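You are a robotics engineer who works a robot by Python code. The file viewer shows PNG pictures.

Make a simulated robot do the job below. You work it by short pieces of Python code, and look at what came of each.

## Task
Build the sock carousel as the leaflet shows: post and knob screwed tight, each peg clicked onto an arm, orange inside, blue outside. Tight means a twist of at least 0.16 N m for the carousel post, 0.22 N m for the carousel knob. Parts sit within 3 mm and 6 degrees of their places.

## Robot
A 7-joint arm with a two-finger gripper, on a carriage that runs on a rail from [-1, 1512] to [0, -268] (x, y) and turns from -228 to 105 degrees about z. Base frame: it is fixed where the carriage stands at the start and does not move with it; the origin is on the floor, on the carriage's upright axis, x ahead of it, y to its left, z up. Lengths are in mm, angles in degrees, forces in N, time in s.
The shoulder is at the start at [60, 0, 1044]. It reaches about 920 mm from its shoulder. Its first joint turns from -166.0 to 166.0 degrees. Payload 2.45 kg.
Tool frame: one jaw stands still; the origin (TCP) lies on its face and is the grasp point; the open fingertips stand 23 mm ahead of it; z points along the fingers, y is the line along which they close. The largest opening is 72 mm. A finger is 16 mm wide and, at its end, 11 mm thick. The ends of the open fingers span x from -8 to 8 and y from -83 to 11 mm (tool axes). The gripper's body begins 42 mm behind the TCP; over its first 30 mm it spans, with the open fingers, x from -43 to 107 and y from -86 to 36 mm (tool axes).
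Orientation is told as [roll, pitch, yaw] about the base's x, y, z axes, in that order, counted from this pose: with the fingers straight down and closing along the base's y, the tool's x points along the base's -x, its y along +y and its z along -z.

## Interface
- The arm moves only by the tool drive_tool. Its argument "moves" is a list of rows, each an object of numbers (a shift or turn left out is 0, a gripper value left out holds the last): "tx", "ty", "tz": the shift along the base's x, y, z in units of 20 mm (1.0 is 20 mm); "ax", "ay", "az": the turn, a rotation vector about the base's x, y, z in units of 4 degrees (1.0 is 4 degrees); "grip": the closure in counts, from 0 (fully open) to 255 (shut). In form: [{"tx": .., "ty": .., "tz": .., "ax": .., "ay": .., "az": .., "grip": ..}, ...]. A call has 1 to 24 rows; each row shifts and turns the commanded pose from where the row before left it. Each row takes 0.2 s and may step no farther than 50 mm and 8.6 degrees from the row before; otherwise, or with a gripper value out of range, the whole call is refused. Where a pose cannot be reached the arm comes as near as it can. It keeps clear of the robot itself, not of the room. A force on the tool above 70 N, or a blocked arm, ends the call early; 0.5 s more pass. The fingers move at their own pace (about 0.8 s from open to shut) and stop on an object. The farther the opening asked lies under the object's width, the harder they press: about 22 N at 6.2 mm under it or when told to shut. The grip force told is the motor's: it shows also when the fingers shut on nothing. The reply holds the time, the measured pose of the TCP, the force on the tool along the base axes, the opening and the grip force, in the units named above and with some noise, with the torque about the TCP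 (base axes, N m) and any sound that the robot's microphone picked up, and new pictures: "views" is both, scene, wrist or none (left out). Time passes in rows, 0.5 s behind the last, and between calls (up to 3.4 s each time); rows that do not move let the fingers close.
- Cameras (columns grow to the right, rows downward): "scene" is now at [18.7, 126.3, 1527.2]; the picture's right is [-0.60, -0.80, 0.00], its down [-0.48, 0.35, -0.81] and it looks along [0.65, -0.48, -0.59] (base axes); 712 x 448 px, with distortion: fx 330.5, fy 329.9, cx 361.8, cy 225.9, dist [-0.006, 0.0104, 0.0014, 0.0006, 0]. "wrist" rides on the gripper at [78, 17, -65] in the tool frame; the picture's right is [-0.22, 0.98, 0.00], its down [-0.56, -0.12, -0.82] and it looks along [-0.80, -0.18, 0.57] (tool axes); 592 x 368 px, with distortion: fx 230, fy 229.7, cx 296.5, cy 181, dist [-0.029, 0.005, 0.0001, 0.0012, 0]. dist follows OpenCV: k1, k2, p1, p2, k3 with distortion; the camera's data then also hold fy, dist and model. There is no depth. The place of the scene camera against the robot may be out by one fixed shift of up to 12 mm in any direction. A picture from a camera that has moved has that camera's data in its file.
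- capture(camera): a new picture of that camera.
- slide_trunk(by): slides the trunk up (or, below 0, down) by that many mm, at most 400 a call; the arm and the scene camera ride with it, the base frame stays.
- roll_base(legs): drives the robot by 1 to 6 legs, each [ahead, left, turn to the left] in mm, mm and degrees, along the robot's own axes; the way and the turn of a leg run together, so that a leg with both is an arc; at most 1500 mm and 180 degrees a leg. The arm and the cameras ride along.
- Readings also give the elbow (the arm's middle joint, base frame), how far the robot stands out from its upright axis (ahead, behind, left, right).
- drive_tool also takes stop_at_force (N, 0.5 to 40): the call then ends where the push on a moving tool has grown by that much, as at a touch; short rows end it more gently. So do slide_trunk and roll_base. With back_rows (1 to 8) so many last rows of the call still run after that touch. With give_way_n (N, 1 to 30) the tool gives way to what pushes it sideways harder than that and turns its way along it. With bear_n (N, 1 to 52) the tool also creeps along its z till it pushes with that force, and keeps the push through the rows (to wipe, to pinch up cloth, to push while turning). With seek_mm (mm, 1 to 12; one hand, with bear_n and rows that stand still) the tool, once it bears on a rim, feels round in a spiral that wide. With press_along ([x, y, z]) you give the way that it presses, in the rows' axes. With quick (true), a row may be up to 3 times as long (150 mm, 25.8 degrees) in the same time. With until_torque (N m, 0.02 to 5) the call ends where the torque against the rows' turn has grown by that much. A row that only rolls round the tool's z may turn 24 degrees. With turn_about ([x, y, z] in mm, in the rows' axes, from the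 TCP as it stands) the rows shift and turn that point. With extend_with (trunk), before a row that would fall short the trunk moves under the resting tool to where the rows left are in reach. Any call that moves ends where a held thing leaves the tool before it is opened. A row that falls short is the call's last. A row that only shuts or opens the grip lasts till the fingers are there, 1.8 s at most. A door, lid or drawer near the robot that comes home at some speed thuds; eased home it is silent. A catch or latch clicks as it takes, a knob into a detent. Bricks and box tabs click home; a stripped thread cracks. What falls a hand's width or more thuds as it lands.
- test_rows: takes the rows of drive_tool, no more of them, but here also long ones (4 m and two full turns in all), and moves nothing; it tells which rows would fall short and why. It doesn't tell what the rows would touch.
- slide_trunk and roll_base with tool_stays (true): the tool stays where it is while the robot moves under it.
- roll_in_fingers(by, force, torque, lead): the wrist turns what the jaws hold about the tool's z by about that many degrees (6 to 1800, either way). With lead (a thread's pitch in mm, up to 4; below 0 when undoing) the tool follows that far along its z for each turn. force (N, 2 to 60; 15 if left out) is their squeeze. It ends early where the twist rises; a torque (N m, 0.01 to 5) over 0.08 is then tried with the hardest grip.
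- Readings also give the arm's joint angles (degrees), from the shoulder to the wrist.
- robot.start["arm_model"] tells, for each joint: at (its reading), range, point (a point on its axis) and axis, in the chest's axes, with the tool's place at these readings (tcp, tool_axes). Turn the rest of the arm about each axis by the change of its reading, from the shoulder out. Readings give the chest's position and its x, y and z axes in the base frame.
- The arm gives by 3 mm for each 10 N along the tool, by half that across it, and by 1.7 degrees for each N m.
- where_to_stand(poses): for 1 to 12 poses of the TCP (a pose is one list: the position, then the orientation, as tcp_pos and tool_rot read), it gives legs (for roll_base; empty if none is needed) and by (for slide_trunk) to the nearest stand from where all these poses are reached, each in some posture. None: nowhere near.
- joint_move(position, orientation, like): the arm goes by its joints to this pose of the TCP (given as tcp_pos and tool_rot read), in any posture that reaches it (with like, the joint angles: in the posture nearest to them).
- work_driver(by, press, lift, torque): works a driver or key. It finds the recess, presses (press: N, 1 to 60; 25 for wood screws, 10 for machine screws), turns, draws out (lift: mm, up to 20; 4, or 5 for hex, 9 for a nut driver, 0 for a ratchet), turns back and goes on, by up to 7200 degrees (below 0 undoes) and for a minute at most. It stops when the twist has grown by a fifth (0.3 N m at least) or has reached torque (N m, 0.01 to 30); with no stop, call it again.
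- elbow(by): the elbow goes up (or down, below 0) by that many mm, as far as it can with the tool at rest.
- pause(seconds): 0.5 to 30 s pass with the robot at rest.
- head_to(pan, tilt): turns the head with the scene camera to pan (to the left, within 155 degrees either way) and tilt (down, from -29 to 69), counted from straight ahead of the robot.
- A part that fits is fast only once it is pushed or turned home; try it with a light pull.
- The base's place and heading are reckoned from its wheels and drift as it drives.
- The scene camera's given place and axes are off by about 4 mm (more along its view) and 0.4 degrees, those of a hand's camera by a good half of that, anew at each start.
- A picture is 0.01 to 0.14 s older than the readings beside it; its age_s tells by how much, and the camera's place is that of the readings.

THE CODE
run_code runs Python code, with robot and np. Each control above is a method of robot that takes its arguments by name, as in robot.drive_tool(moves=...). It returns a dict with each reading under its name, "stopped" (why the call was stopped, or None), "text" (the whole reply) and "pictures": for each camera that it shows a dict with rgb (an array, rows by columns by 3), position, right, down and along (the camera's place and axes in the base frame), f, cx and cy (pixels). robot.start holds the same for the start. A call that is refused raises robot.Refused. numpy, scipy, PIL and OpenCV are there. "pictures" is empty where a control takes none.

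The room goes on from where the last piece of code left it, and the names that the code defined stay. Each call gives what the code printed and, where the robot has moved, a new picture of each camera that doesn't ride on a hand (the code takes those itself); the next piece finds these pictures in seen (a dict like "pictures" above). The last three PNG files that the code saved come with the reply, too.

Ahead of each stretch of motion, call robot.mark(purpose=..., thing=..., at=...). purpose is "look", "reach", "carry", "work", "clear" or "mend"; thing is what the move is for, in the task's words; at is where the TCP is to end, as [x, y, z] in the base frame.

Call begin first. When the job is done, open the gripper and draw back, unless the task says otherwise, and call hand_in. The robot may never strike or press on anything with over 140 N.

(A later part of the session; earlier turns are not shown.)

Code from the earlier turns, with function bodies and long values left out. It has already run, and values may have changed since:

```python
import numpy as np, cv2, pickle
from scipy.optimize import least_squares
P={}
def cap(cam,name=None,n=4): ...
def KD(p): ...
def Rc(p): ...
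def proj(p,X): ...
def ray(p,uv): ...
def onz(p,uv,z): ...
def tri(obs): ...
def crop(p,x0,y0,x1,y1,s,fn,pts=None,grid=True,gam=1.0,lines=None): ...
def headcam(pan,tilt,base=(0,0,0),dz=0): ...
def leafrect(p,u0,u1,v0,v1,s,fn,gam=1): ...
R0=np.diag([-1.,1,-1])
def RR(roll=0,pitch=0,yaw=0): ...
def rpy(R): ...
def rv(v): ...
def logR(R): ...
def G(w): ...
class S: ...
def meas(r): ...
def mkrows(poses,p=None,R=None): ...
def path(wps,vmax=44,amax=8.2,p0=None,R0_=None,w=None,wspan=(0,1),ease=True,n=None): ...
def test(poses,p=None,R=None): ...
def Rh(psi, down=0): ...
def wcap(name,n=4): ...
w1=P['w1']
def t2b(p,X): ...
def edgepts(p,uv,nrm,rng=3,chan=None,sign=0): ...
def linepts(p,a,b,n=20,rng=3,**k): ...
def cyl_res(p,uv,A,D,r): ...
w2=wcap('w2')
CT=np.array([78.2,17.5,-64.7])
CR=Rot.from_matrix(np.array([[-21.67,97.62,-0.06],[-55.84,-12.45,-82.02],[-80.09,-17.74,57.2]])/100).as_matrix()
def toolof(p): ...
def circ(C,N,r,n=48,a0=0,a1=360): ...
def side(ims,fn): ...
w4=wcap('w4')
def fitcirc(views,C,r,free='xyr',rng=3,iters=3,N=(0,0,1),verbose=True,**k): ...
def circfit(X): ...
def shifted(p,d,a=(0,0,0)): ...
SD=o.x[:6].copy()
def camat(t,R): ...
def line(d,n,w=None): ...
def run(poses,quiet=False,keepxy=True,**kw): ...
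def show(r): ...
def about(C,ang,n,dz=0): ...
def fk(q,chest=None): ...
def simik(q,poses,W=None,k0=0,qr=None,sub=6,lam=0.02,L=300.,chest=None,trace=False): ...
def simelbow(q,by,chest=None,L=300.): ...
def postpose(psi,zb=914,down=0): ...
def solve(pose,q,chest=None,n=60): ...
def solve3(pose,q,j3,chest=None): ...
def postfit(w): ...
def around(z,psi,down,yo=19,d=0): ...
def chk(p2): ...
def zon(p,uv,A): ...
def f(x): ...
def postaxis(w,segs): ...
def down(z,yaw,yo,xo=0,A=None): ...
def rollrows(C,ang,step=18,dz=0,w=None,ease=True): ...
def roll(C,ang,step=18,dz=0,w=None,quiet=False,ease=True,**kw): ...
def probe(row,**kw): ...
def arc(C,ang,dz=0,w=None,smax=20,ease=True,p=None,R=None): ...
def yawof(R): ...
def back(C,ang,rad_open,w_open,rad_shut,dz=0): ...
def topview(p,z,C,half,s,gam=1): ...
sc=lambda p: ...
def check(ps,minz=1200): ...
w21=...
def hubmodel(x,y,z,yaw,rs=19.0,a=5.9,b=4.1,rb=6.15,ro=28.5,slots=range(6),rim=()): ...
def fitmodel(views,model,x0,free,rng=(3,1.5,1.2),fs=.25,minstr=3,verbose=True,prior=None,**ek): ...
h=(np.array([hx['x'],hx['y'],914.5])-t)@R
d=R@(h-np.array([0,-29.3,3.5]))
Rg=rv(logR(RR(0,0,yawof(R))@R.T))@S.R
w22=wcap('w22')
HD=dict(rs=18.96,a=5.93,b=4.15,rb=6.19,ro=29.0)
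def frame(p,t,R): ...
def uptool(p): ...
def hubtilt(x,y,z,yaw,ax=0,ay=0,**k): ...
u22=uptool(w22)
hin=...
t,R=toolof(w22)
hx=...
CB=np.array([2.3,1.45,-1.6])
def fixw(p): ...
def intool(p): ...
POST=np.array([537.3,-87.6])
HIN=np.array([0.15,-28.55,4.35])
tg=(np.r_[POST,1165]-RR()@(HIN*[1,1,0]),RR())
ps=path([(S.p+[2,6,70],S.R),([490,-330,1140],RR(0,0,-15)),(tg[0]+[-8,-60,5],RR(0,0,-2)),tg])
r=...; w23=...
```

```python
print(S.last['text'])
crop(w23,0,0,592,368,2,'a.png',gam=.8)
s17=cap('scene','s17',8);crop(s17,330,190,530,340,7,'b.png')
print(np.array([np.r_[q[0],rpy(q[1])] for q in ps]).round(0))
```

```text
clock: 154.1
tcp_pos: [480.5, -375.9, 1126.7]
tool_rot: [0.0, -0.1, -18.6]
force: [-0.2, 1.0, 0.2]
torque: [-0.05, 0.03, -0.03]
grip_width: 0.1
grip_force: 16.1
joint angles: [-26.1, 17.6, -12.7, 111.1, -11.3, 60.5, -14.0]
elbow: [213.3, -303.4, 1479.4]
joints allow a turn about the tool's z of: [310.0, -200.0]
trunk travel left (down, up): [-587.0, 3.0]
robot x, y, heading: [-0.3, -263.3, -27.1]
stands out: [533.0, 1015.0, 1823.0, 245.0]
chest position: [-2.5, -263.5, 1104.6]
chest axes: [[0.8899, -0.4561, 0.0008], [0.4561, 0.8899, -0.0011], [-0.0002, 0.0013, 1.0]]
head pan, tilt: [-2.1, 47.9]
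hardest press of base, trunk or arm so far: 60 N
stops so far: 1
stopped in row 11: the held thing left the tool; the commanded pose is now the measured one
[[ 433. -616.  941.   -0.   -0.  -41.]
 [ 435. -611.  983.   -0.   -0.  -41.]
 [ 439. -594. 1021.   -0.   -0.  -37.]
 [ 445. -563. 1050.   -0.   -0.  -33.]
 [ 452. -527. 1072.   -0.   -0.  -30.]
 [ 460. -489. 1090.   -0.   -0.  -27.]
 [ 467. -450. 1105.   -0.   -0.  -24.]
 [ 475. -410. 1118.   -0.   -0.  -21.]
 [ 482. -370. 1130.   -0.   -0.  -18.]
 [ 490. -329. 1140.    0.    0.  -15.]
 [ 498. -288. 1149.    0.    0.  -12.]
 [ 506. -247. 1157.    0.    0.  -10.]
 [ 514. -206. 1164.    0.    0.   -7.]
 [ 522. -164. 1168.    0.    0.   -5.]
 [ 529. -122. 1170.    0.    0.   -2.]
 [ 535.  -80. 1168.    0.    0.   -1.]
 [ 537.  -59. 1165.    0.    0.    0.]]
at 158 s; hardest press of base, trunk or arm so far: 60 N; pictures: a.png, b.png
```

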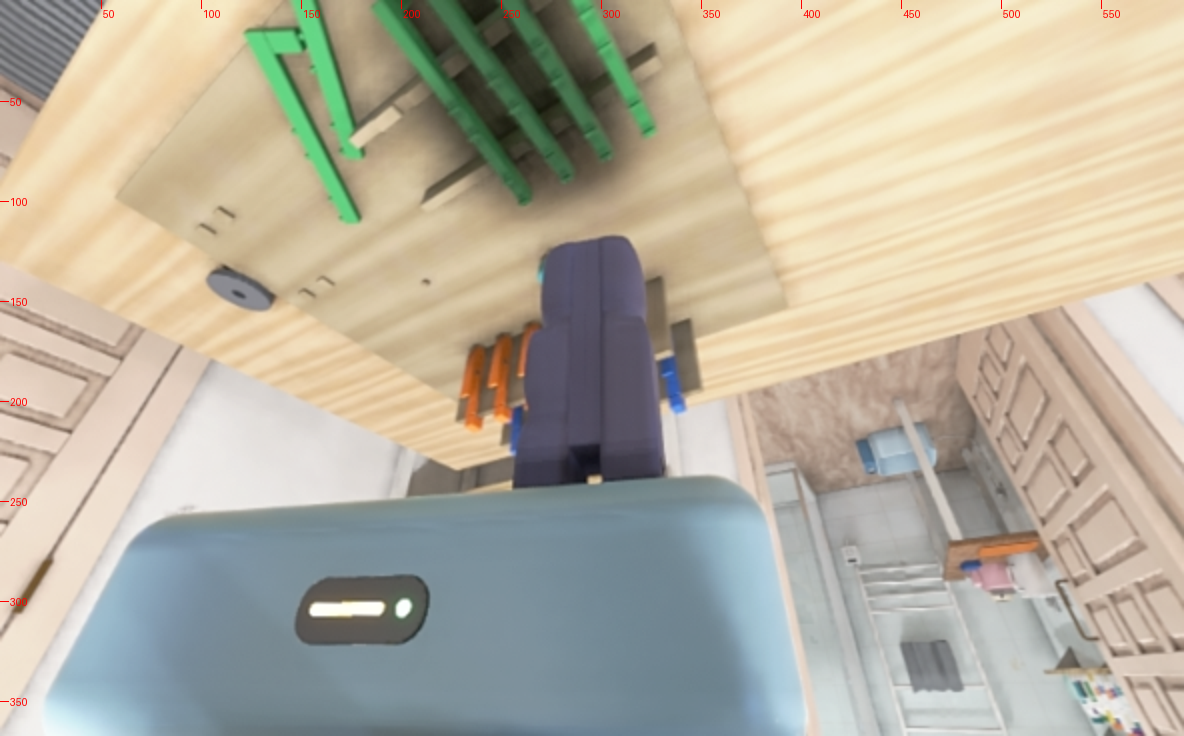

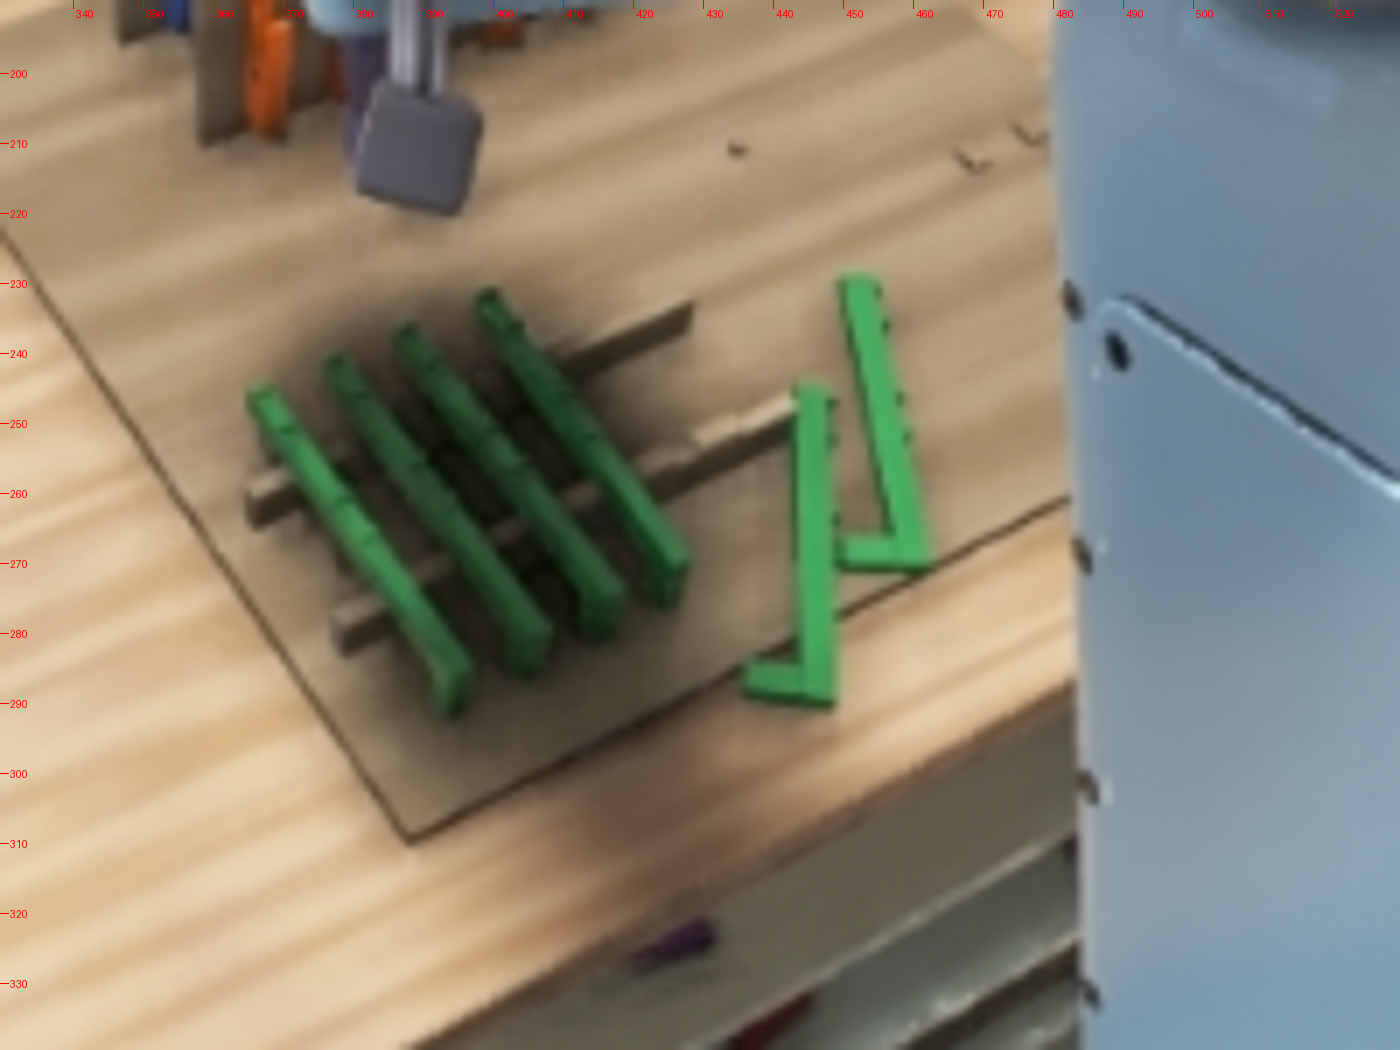

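```python
w24=wcap('w24');crop(w24,0,0,592,368,2,'a.png',gam=.8)
robot.mark(purpose='look',thing='carousel hub',at=S.p.round().tolist())
r=robot.head_to(pan=-40,tilt=66);show(r);S.last=r
s18=cap('scene','s18',6);crop(s18,0,0,712,448,2,'b.png',gam=.8)
```

```text
clock 161.8 | tcp_po [479.6, -379.7, 1127.5] | tool_r [0.0, -0.1, -18.7] | force [0.2, -0.2, -0.3] | torque [-0.02, 0.0, 0.02] | grip_w 0.1 | grip_f 16.3 | joint  [-26.0, 17.6, -12.8, 111.1, -11.3, 60.5, -14.0]
   > hardest press of base, trunk or arm so far: 60 N
   > stops so far: 1
at 162 s; hardest press of base, trunk or arm so far: 60 N; pictures: scene, a.png, b.png
```

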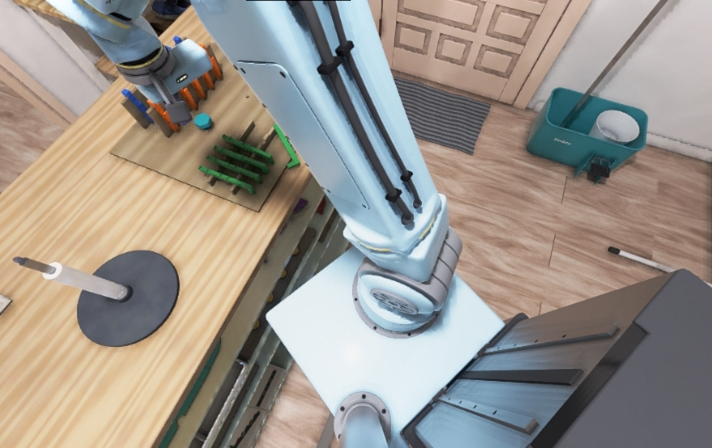

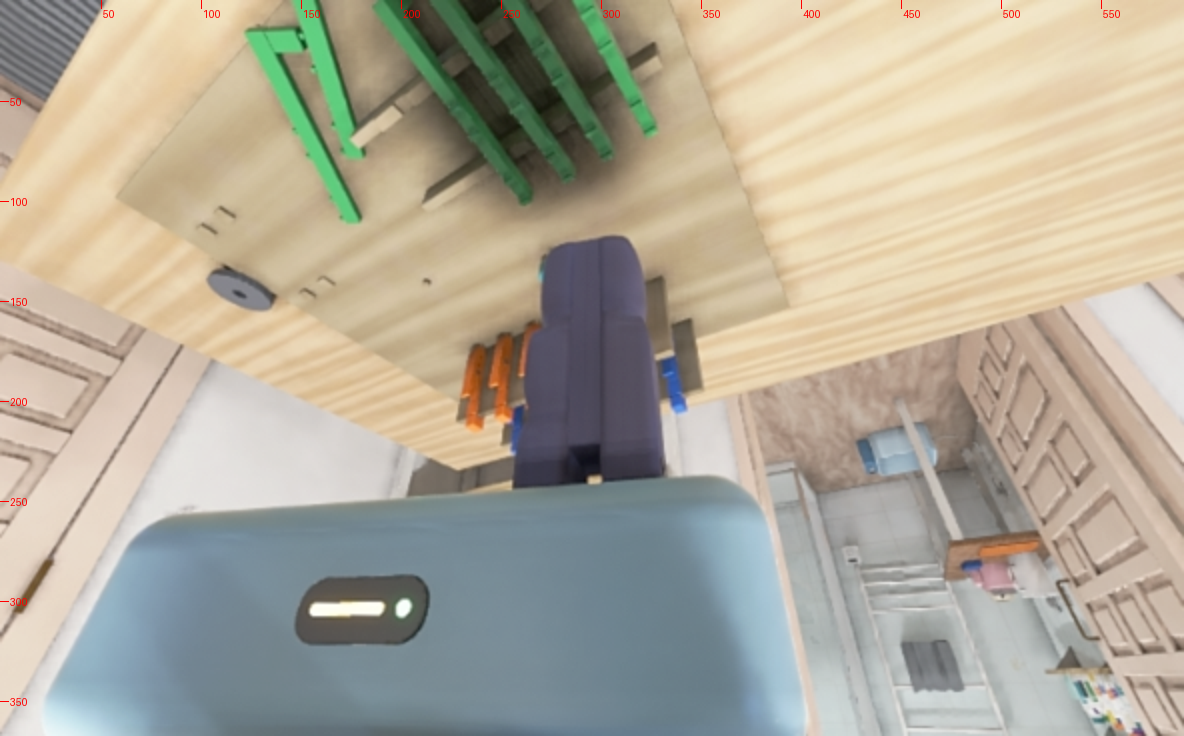

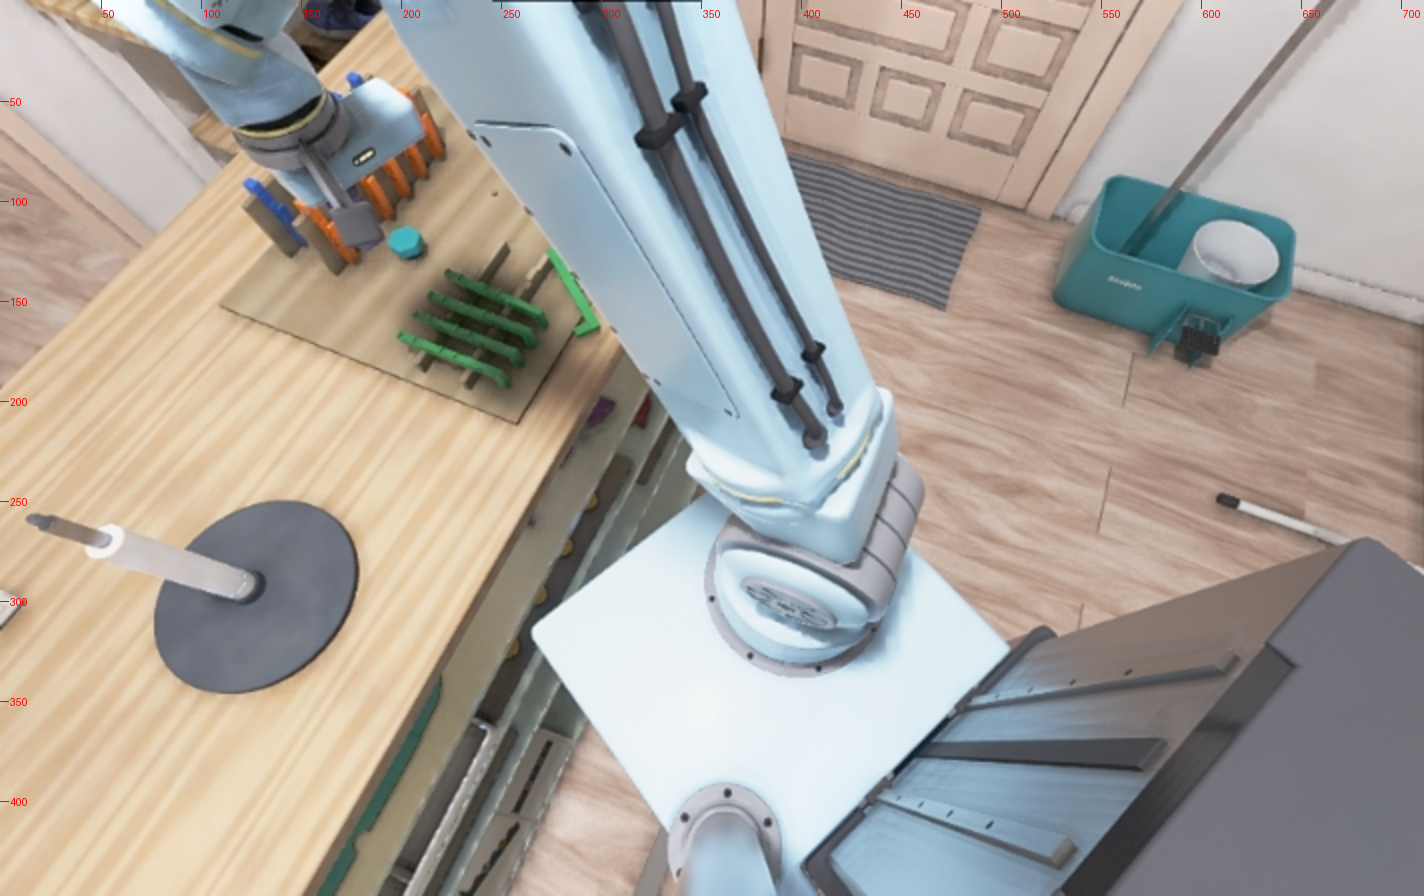

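```python
t,R=toolof(w24);S.p=(t+np.array(S.last['tcp_pos']))/2;S.R=R
Rl=rv([0,0,-80])@rv([0,32,0])@R0
tg=(np.array([220,-640,1120.]),Rl)
c=camat(*tg);print(c['along'],onz(c,[(296,0),(296,235),(0,120),(591,120)],0))
ps=path([([380,-540,1130],rv([0,0,-50])@rv([0,12,0])@R0),tg],w=72)
if check(ps,1150):
    robot.mark(purpose='mend',thing='carousel hub',at=tg[0].tolist())
    r=run(ps);print(r['elbow'])
    w25=wcap('w25');crop(w25,0,0,592,368,2,'a.png',gam=.8)
```

```text
[-0.11 -0.4  -0.91] [[   92.64  -275.94     0.  ]
 [   77.42 -1525.69     0.  ]
 [-1812.04  -790.19     0.  ]
 [ 1472.68  -776.8      0.  ]]
rows 10 end q [ 17.  28. -32. 105. -15. 101. -35.] | margins [140.  90. 115.  36. 149.  63. 137.] | min|j6| 62.0 | elbow z 1446.0 | err 0.0
clock 164.3 | tcp_po [221.0, -639.4, 1120.8] | tool_r [0.5, 31.9, -80.2] | force [0.1, 0.7, -0.3] | torque [0.04, 0.01, 0.02] | grip_w 71.8 | grip_f 0.1 | joint  [18.2, 27.8, -30.2, 105.2, -15.0, 100.4, -33.8]
   > joints allow a turn about the tool's z of: [300.0, -200.0]
   > hardest press of base, trunk or arm so far: 60 N
   > stops so far: 1
   err [1.  0.6 0.8] [-0.03 -0.44 -0.46]
[191.0, -462.5, 1447.5]
at 164 s; hardest press of base, trunk or arm so far: 60 N; pictures: scene, a.png
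```

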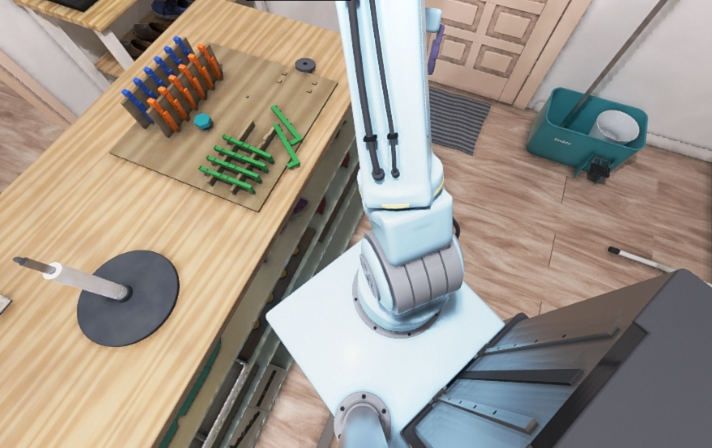

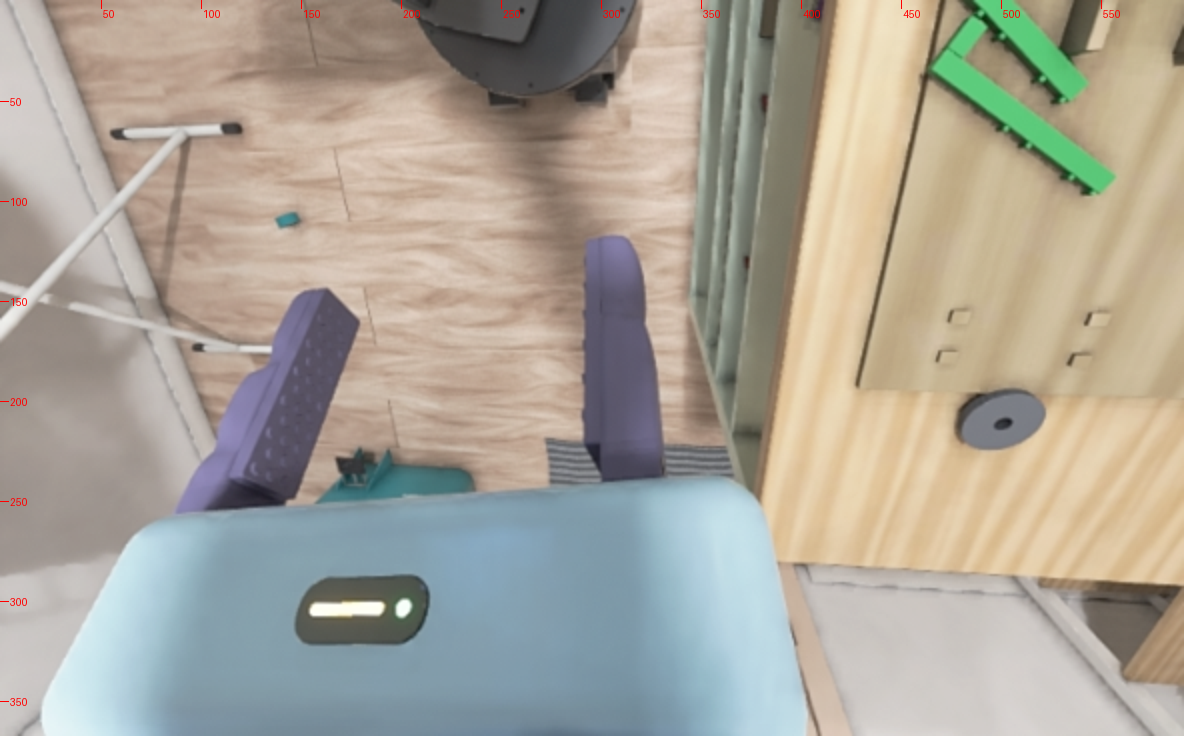

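```python
print(onz(w25,[(143.5,109.5)],29),onz(w25,[(56,67),(120,64),(96,173.5),(135,174.5)],10))
w26=wcap('w26',6);a=crop(w25,120,90,170,130,12,None);b=crop(w26,120,90,170,130,12,None);side([a,b],'a.png')
H=onz(w25,[(143.5,109.5)],29)
for pose in ([*H[:2],40,0,0,0],[*H[:2],40,0,0,180],[*H[:2],40,0,30,0]):
    print(pose,robot.where_to_stand(poses=[pose])['text'])
print(proj(s18,[H]))
```

```text
[-744.1  -725.78   29.  ] [[-1223.09  -494.51    10.  ]
 [ -827.2   -496.78    10.  ]
 [-1226.39 -1120.82    10.  ]
 [ -940.94 -1121.08    10.  ]]
[np.float64(-744.1036324345815), np.float64(-725.7807506503776), 40, 0, 0, 0] legs: None
by: None
[np.float64(-744.1036324345815), np.float64(-725.7807506503776), 40, 0, 0, 180] legs: None
by: None
[np.float64(-744.1036324345815), np.float64(-725.7807506503776), 40, 0, 30, 0] legs: None
by: None
[[578.12 315.31]]
at 164 s; hardest press of base, trunk or arm so far: 60 N; pictures: scene, a.png
```

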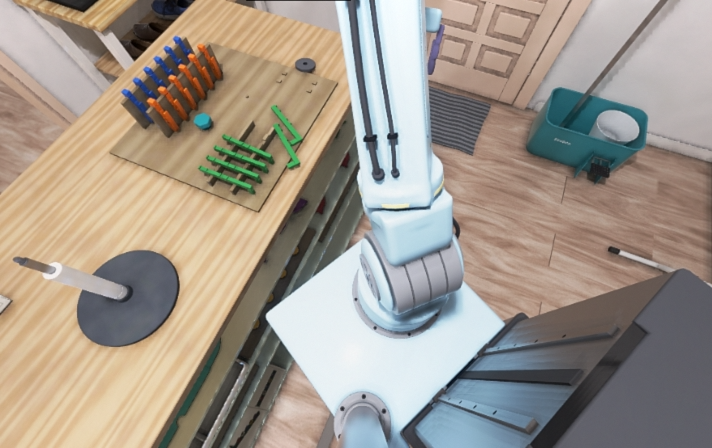

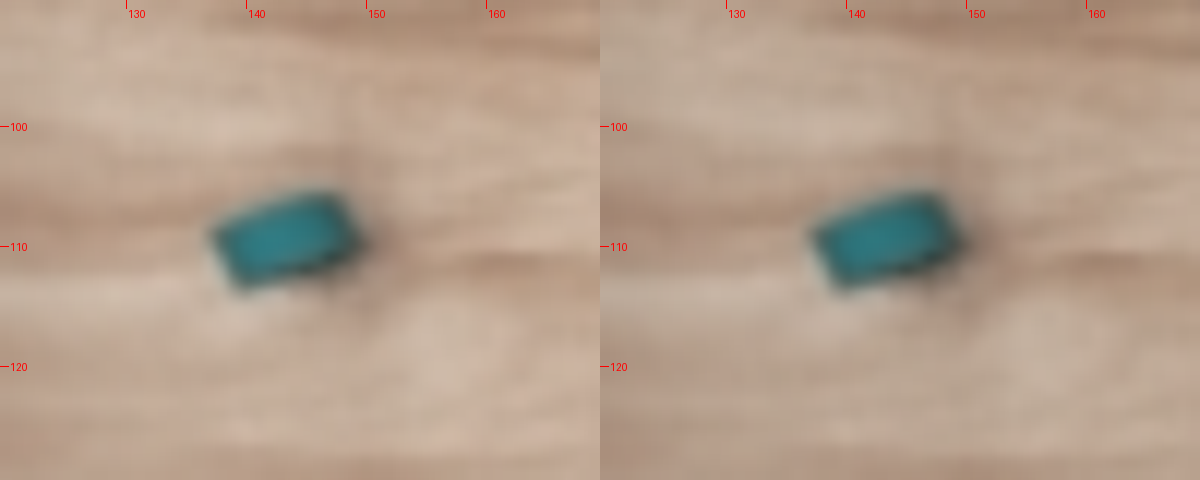

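```python
print('cabinet foot',onz(w4,[(117,254),(150,155),(181,56)],0))
crop(w1,330,150,592,368,4,'a.png',gam=.9)
crop(P['s3'],600,200,712,448,4,'b.png')
crop(w25,0,0,200,368,3,'c.png')
def chestat(h,z,xy=(0,-268)):
    M=rv([0,0,h]);return {'chest axes':M.T.tolist() if False else np.array([[M[0,0],M[1,0],0],[M[0,1],M[1,1],0],[0,0,1]]).tolist(),'chest position':[*xy,z]}
ch=chestat(-148,517.6)
best=[]
for j4 in (8,12,16,20,25,30):
    for j2 in (118,):
        t,R,pts,axs=fk([0,j2,0,j4,0,0,0],ch);print(j4,pts[1].round(0),pts[3].round(0),pts[5].round(0),np.linalg.norm(pts[5]-pts[1]).round(1),'wrist to hub',np.linalg.norm(pts[5]-H).round(1),t.round(0))
```

```text
cabinet foot [[-794.29  429.1     0.  ]
 [-763.22 1300.1     0.  ]
 [-759.04 3193.55    0.  ]]
8 [ -51. -300.  518.] [-340. -480.  293.] [-581. -631.  134.] 733.6 wrist to hub 215.7 [-706. -709.   27.]
12 [ -51. -300.  518.] [-340. -480.  293.] [-571. -625.  114.] 734.0 wrist to hub 217.8 [-689. -699.   -2.]
16 [ -51. -300.  518.] [-340. -480.  293.] [-560. -618.   96.] 733.6 wrist to hub 223.7 [-671. -687.  -30.]
20 [ -51. -300.  518.] [-340. -480.  293.] [-548. -610.   78.] 732.3 wrist to hub 233.1 [-651. -675.  -57.]
25 [ -51. -300.  518.] [-340. -480.  293.] [-531. -600.   58.] 729.5 wrist to hub 249.2 [-624. -658.  -87.]
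30 [ -51. -300.  518.] [-340. -480.  293.] [-513. -588.   39.] 725.2 wrist to hub 269.2 [-594. -639. -115.]
at 164 s; hardest press of base, trunk or arm so far: 60 N; pictures: a.png, b.png, c.png
```

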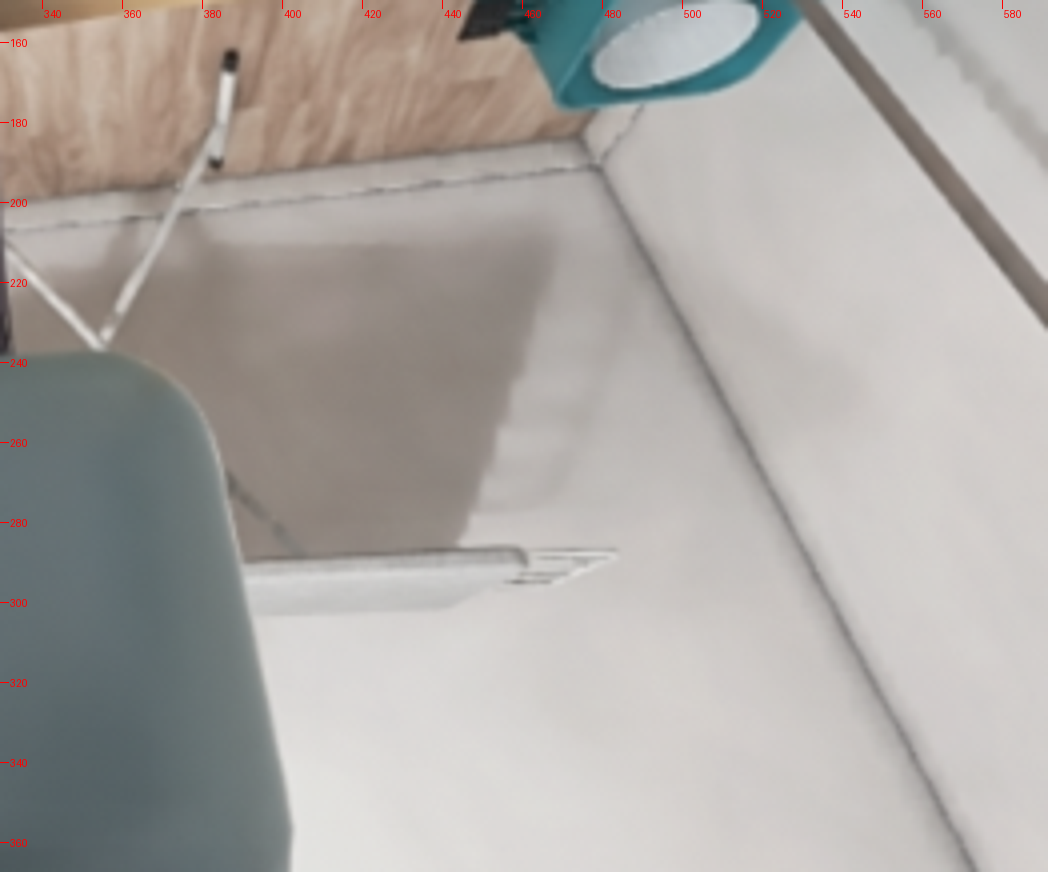

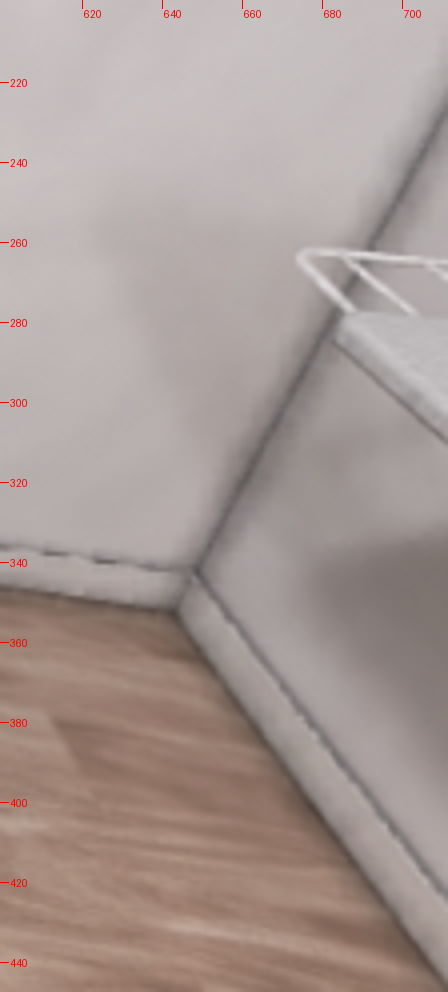

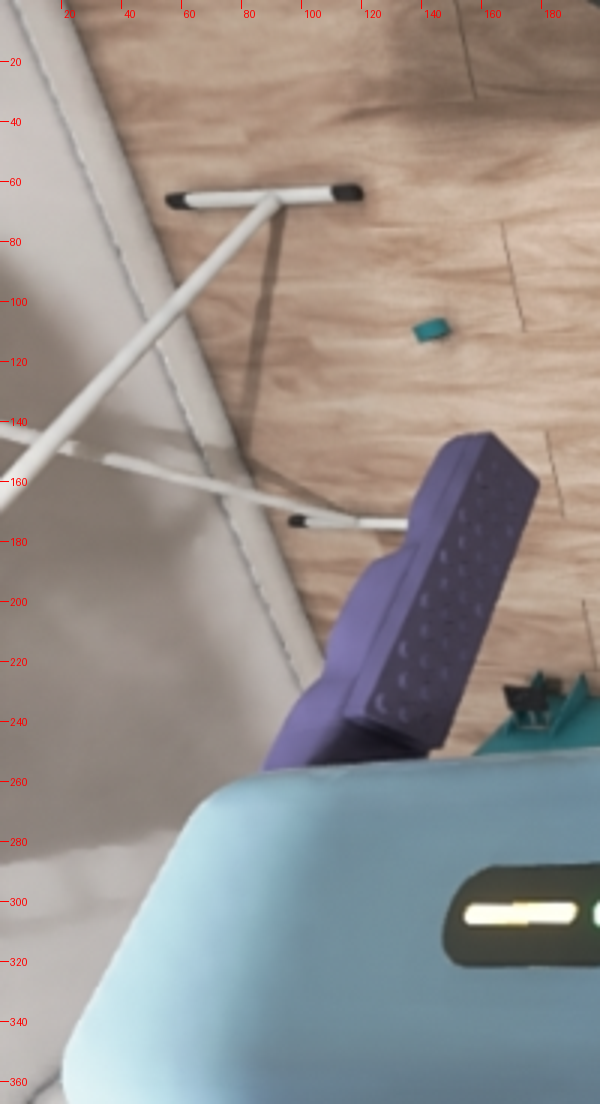

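```python
q18=sc(s18);s19=cap('scene','s19',4)
M=rv([0,0,-27.1])
for z in (900,920,940):
    X=onz(q18,[(266,316),(504,324),(343,255),(330,412)],z);Y=(X-[0,-263.3,0])@M;print(z,Y[:,:2].round(0).tolist(),np.linalg.norm(Y[:,:2],axis=1))
print(onz(q18,[(152,447),(250,275),(310,180)],883))
print(S.last['stands out'])
```

```text
900 [[189.0, 212.0], [-105.0, -117.0], [190.0, 27.0], [-12.0, 216.0]] [283.57 157.01 192.15 216.25]
920 [[183.0, 209.0], [-101.0, -109.0], [184.0, 31.0], [-11.0, 213.0]] [277.83 148.82 186.71 213.74]
940 [[177.0, 207.0], [-98.0, -101.0], [178.0, 34.0], [-11.0, 211.0]] [272.13 140.69 181.37 211.23]
[[ 337.35   95.62  883.  ]
 [ 339.71 -218.99  883.  ]
 [ 329.09 -466.28  883.  ]]
[485.0, 1015.0, 1823.0, 372.0]
at 164 s; hardest press of base, trunk or arm so far: 60 N; pictures: none, as the robot has not moved
```

```python
robot.mark(purpose='mend',thing='carousel hub',at=[-715,-708,45])
r=robot.roll_base(legs=[[2.3,-4.4,0],[0,0,-121]]);show(r);S.last=r;print(r['robot x, y, heading'])
r=robot.head_to(pan=-12,tilt=58);S.last=r
s20=cap('scene','s20',6);crop(s20,0,0,712,448,2,'a.png',gam=.8)
```

```text
clock 169.9 | tcp_po [-435.7, -262.6, 1120.7] | tool_r [0.4, 31.9, 159.2] | force [-0.3, 0.3, -0.1] | torque [-0.01, 0.03, 0.03] | grip_w 71.8 | grip_f 0.0 | joint  [18.1, 27.8, -30.2, 105.2, -15.0, 100.3, -33.7]
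   > hardest press of base, trunk or arm so far: 60 N
   > stops so far: 1
[-0.2, -266.2, -147.8]
at 171 s; hardest press of base, trunk or arm so far: 60 N; pictures: scene, a.png
```

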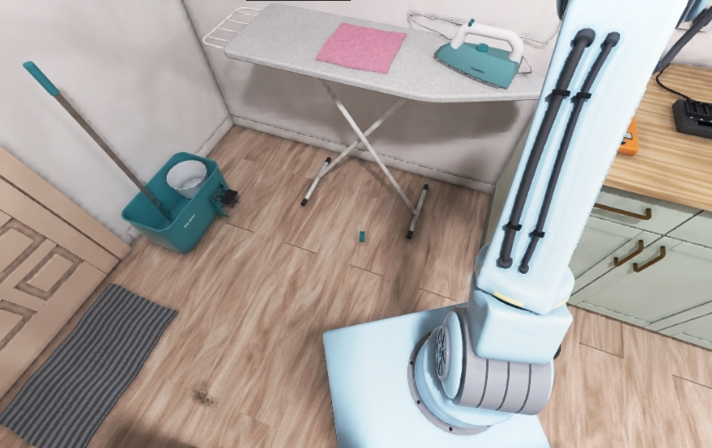

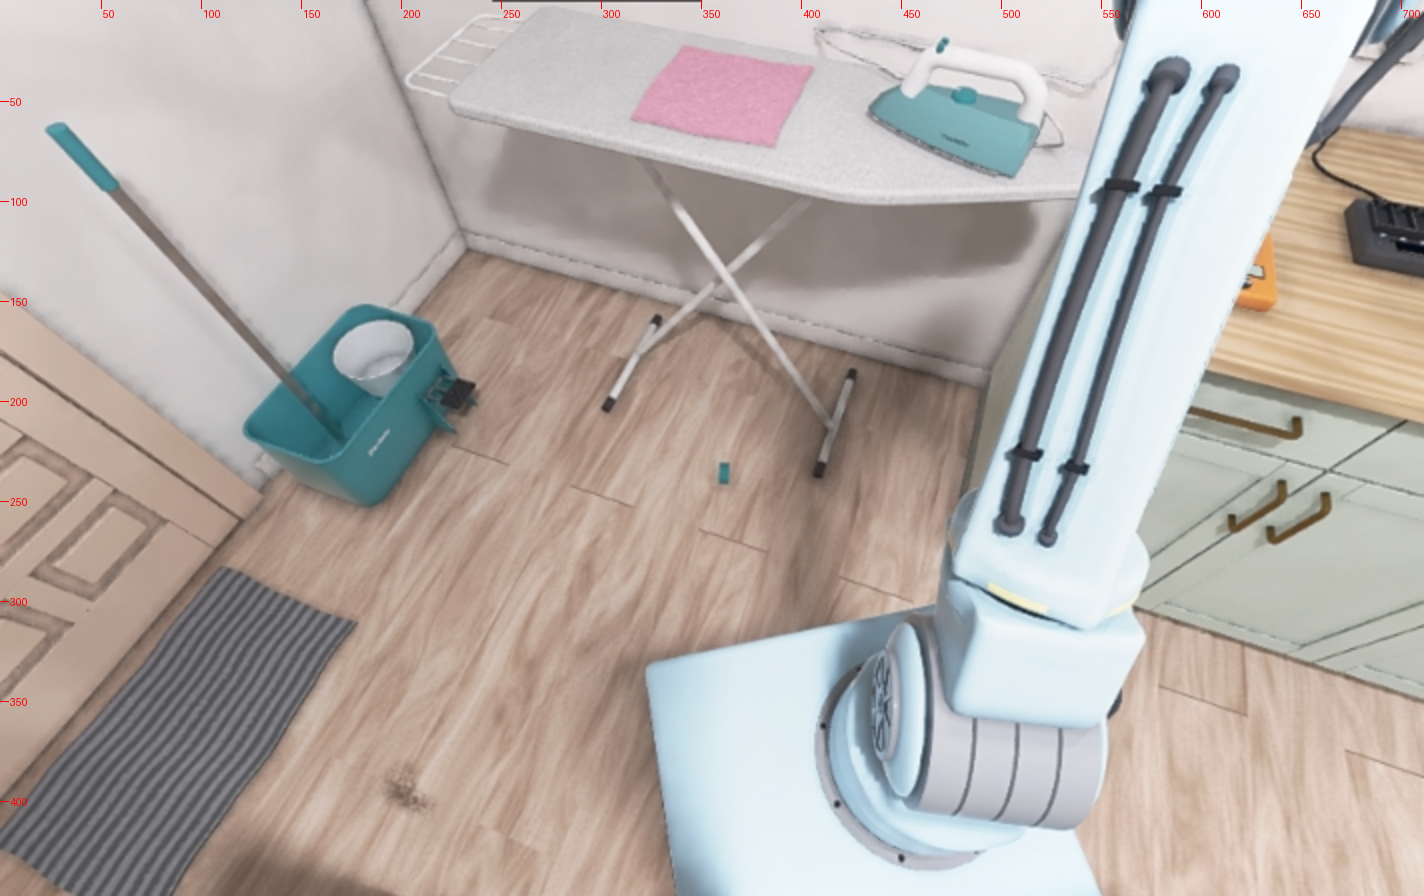

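```python
sc2=lambda p:shifted(p,rv([0,0,-120.7])@SD[:3])
print(onz(sc2(s20),[(361.7,236.3)],29))
r=robot.slide_trunk(by=-400);show(r);S.last=r;print(r['trunk travel left (down, up)'],r['chest position'])
s21=cap('scene','s21',6);crop(s21,0,0,712,448,2,'a.png',gam=.8)
w27=wcap('w27');crop(w27,0,0,592,368,2,'b.png',gam=.8)
```

```text
[-754.4  -718.89   29.  ]
clock 176.5 | tcp_po [-435.7, -262.5, 721.4] | tool_r [0.3, 31.9, 159.3] | force [0.4, -0.1, 0.8] | torque [0.0, -0.03, 0.02] | grip_w 71.8 | grip_f 0.1 | joint  [18.1, 28.1, -30.2, 105.4, -14.8, 99.9, -33.7]
   > hardest press of base, trunk or arm so far: 60 N
   > stops so far: 1
[-187.0, 403.0] [0.5, -264.4, 706.5]
at 177 s; hardest press of base, trunk or arm so far: 60 N; pictures: scene, a.png, b.png
```

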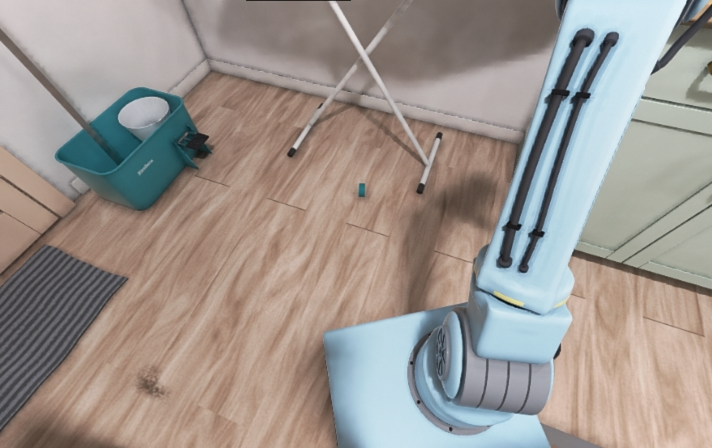

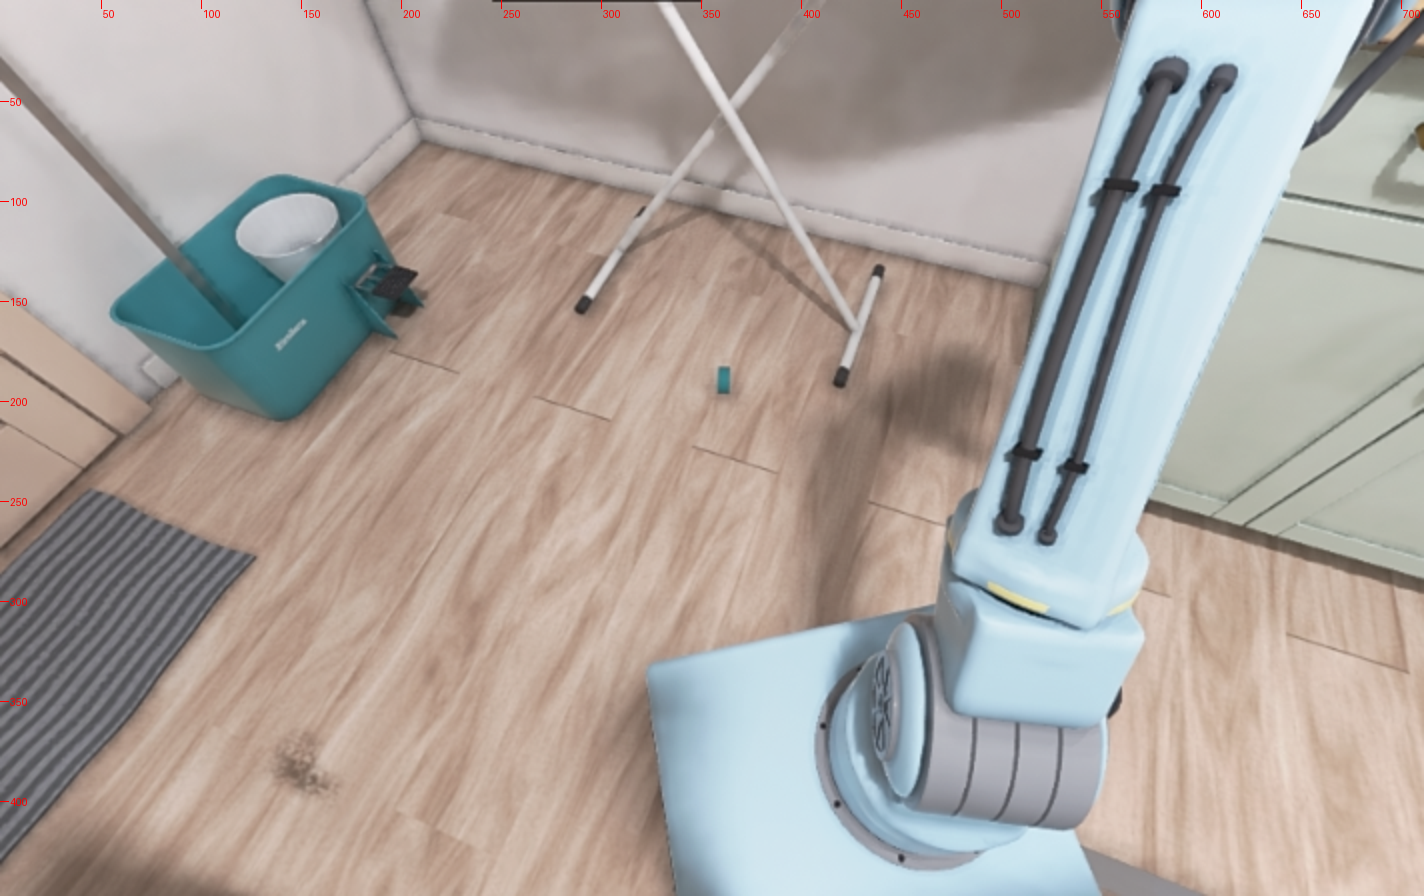

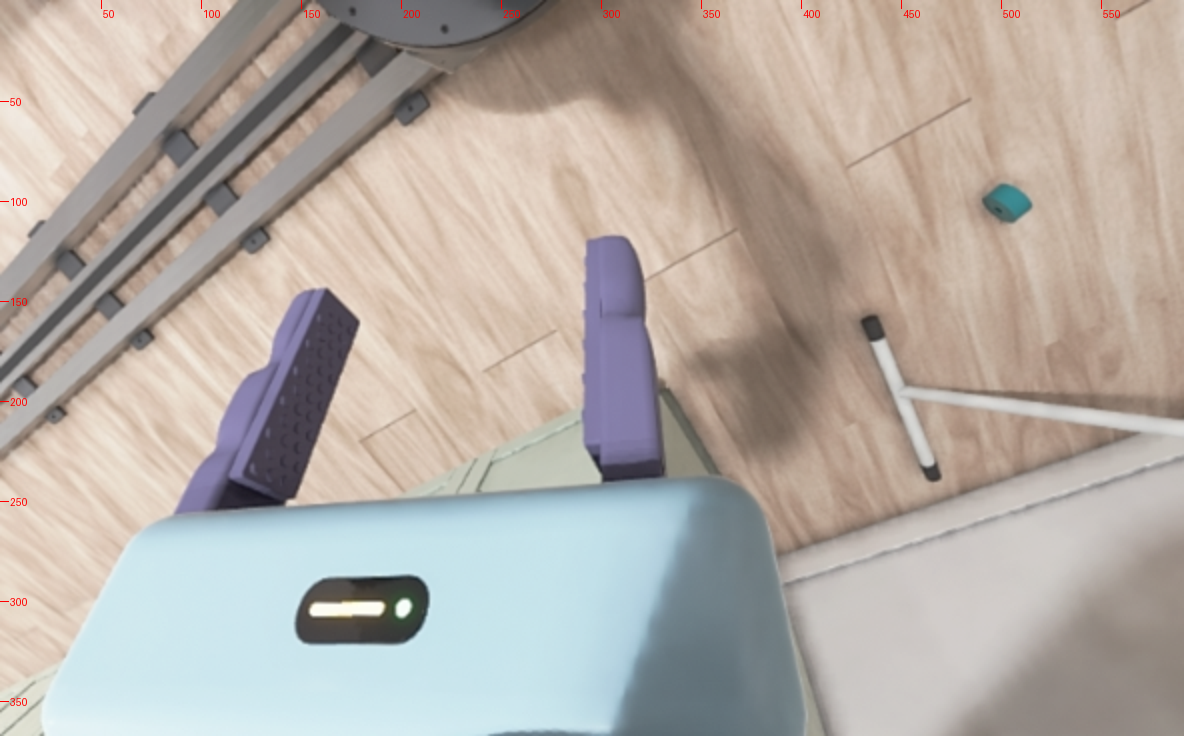

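```python
a=crop(w27,485,85,525,118,16,None,gam=.7);b=crop(s21,345,172,380,205,16,None,gam=.7);side([a,b],'a.png')
print(onz(fixw(w27),[(503.2,101)],29),onz(sc2(s21),[(361.5,189.8)],29),tri([(fixw(w27),(503.2,101)),(sc2(s21),(361.5,189.8))]))
ch=chestat(-147.8,519.5,(0.5,-264.4))
H=onz(fixw(w27),[(503.2,101)],29)
for s57 in (-180,-90,0,90,180):
    t,R,pts,axs=fk([0,114,0,16,0,0,s57],ch);print(s57,t.round(0),R[:,0],R[:,1],R[:,2])
sh=pts[1];print(sh,np.linalg.norm(H-sh),np.degrees(np.arctan2(*(H-sh)[1::-1])))
```

```text
[-741.29 -728.54   29.  ] [-753.3  -719.47   29.  ] (array([-726.92, -709.56,   64.21]), [array([0.19, 0.04]), array([0.05, 0.08])])
-180 [-700. -705.   24.] [-0.54 -0.34  0.77] [-0.53  0.85 -0.  ] [-0.65 -0.41 -0.64]
-90 [-700. -705.   24.] [-0.53  0.85 -0.  ] [ 0.54  0.34 -0.77] [-0.65 -0.41 -0.64]
0 [-700. -705.   24.] [ 0.54  0.34 -0.77] [ 0.53 -0.85  0.  ] [-0.65 -0.41 -0.64]
90 [-700. -705.   24.] [ 0.53 -0.85  0.  ] [-0.54 -0.34  0.77] [-0.65 -0.41 -0.64]
180 [-700. -705.   24.] [-0.54 -0.34  0.77] [-0.53  0.85 -0.  ] [-0.65 -0.41 -0.64]
[ -50.27 -296.37  519.5 ] 951.2431248464613 -147.97752404535842
at 177 s; hardest press of base, trunk or arm so far: 60 N; pictures: a.png
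```

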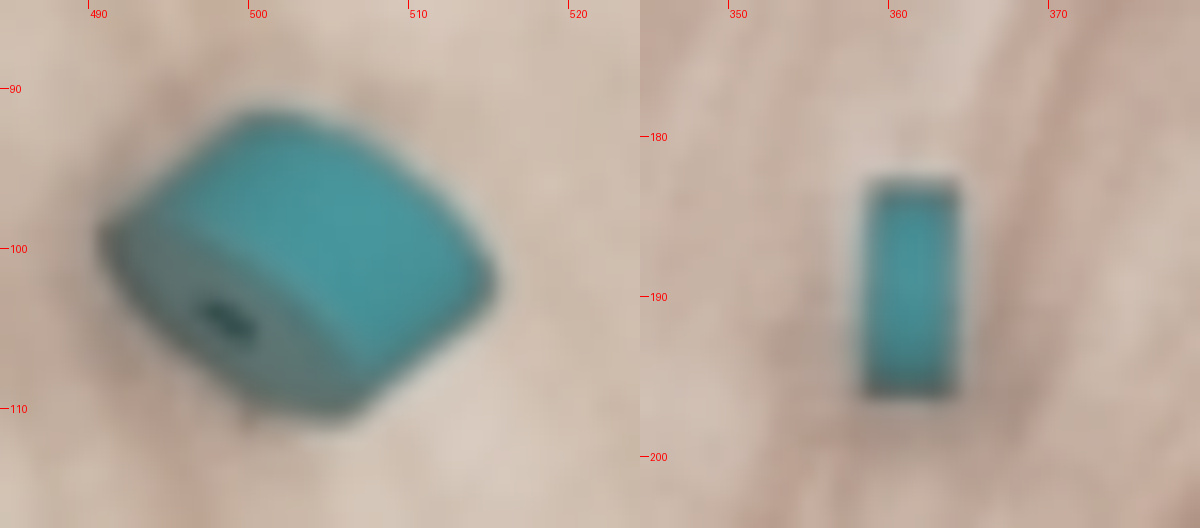

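```python
def stretch(H,ch,psi,e=31,gap=8,j4=16,q0=None):
    """joints for the pose that comes nearest the hub; returns q,d (TCP to the hub's middle along z)"""
    R=Rh(psi,e)
    def f(v):
        q=[v[0],v[1],0,j4,v[2],v[3],v[4]];t,Rq,_,_=fk(q,ch)
        return np.r_[t-(H+R[:,1]*(13+gap)-R[:,2]*v[5]),logR(Rq@R.T)*3]
    out=[]
    for s in ([0,113,90,10,90,35],[0,113,-90,-10,-90,35],[0,113,-90,10,-90,35],[0,113,90,-10,90,35]):
        o=least_squares(f,s if q0 is None else q0)
        if o.cost<1e-3: out.append((np.array([o.x[0],o.x[1],0,j4,*o.x[2:5]]),o.x[5]))
    return out
for psi in (-152,-156,-160):
    for q,d in stretch(H,ch,psi): print(psi,q.round(1),round(d,1))
qn=np.array(S.last['joint angles'])
qt=[q for q,d in stretch(H,ch,-156,gap=25) if q[5]>0 and abs(q[4])<164 and abs(q[6])<172][0]
for s in np.linspace(0,1,9):
    q=qn+(qt-qn)*s;t,R,pts,_=fk(q);print(t.round(0),R[:,2],pts[3].round(0),pts[5].round(0))
```

```text
-152 [  0.9 114.    0.   16.  194.9  10.8 -18.5] 35.2
-152 [   0.9  114.     0.    16.    20.3  -10.8 -193. ] 35.2
-152 [   0.9  114.     0.    16.  -165.1   10.8  -18.5] 35.2
-152 [  0.9 114.    0.   16.   20.3 -10.8 167. ] 35.2
-156 [ -0.3 114.    0.   16.  216.9  13.1 -38.5] 35.1
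-156 [  -0.3  114.     0.    16.    43.4  -13.1 -211.9] 35.1
-156 [  -0.3  114.     0.    16.  -143.1   13.1  -38.5] 35.1
-156 [ -0.3 114.    0.   16.   43.4 -13.1 148.1] 35.1
-160 [ -1.5 114.    0.   16.   59.5 -16.5 136.7] 36.0
-160 [  -1.5  114.     0.    16.  -128.7   16.5  -51.6] 36.0
-160 [  -1.5  114.     0.    16.  -128.7   16.5  -51.6] 36.0
-160 [ -1.5 114.    0.   16.   59.5 -16.5 136.7] 36.0
[-435. -262.  720.] [ 0.49 -0.19 -0.85] [-269. -331. 1049.] [-524. -228.  874.]
[-512. -229.  676.] [ 0.44  0.3  -0.84] [-325. -358. 1001.] [-593. -284.  829.]
[-611. -228.  638.] [ 0.19  0.66 -0.73] [-370. -386.  943.] [-644. -348.  770.]
[-711. -270.  594.] [-0.19  0.79 -0.59] [-402. -414.  876.] [-677. -413.  700.]
[-790. -350.  539.] [-0.55  0.69 -0.47] [-420. -438.  803.] [-690. -476.  624.]
[-831. -450.  472.] [-0.8   0.44 -0.41] [-424. -459.  727.] [-686. -530.  546.]
[-830. -550.  396.] [-0.91  0.13 -0.4 ] [-413. -473.  650.] [-665. -574.  468.]
[-793. -632.  315.] [-0.89 -0.15 -0.44] [-390. -480.  576.] [-632. -604.  395.]
[-731. -681.  233.] [-0.78 -0.35 -0.52] [-355. -478.  506.] [-589. -618.  327.]
at 177 s; hardest press of base, trunk or arm so far: 60 N; pictures: none, as the robot has not moved
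```

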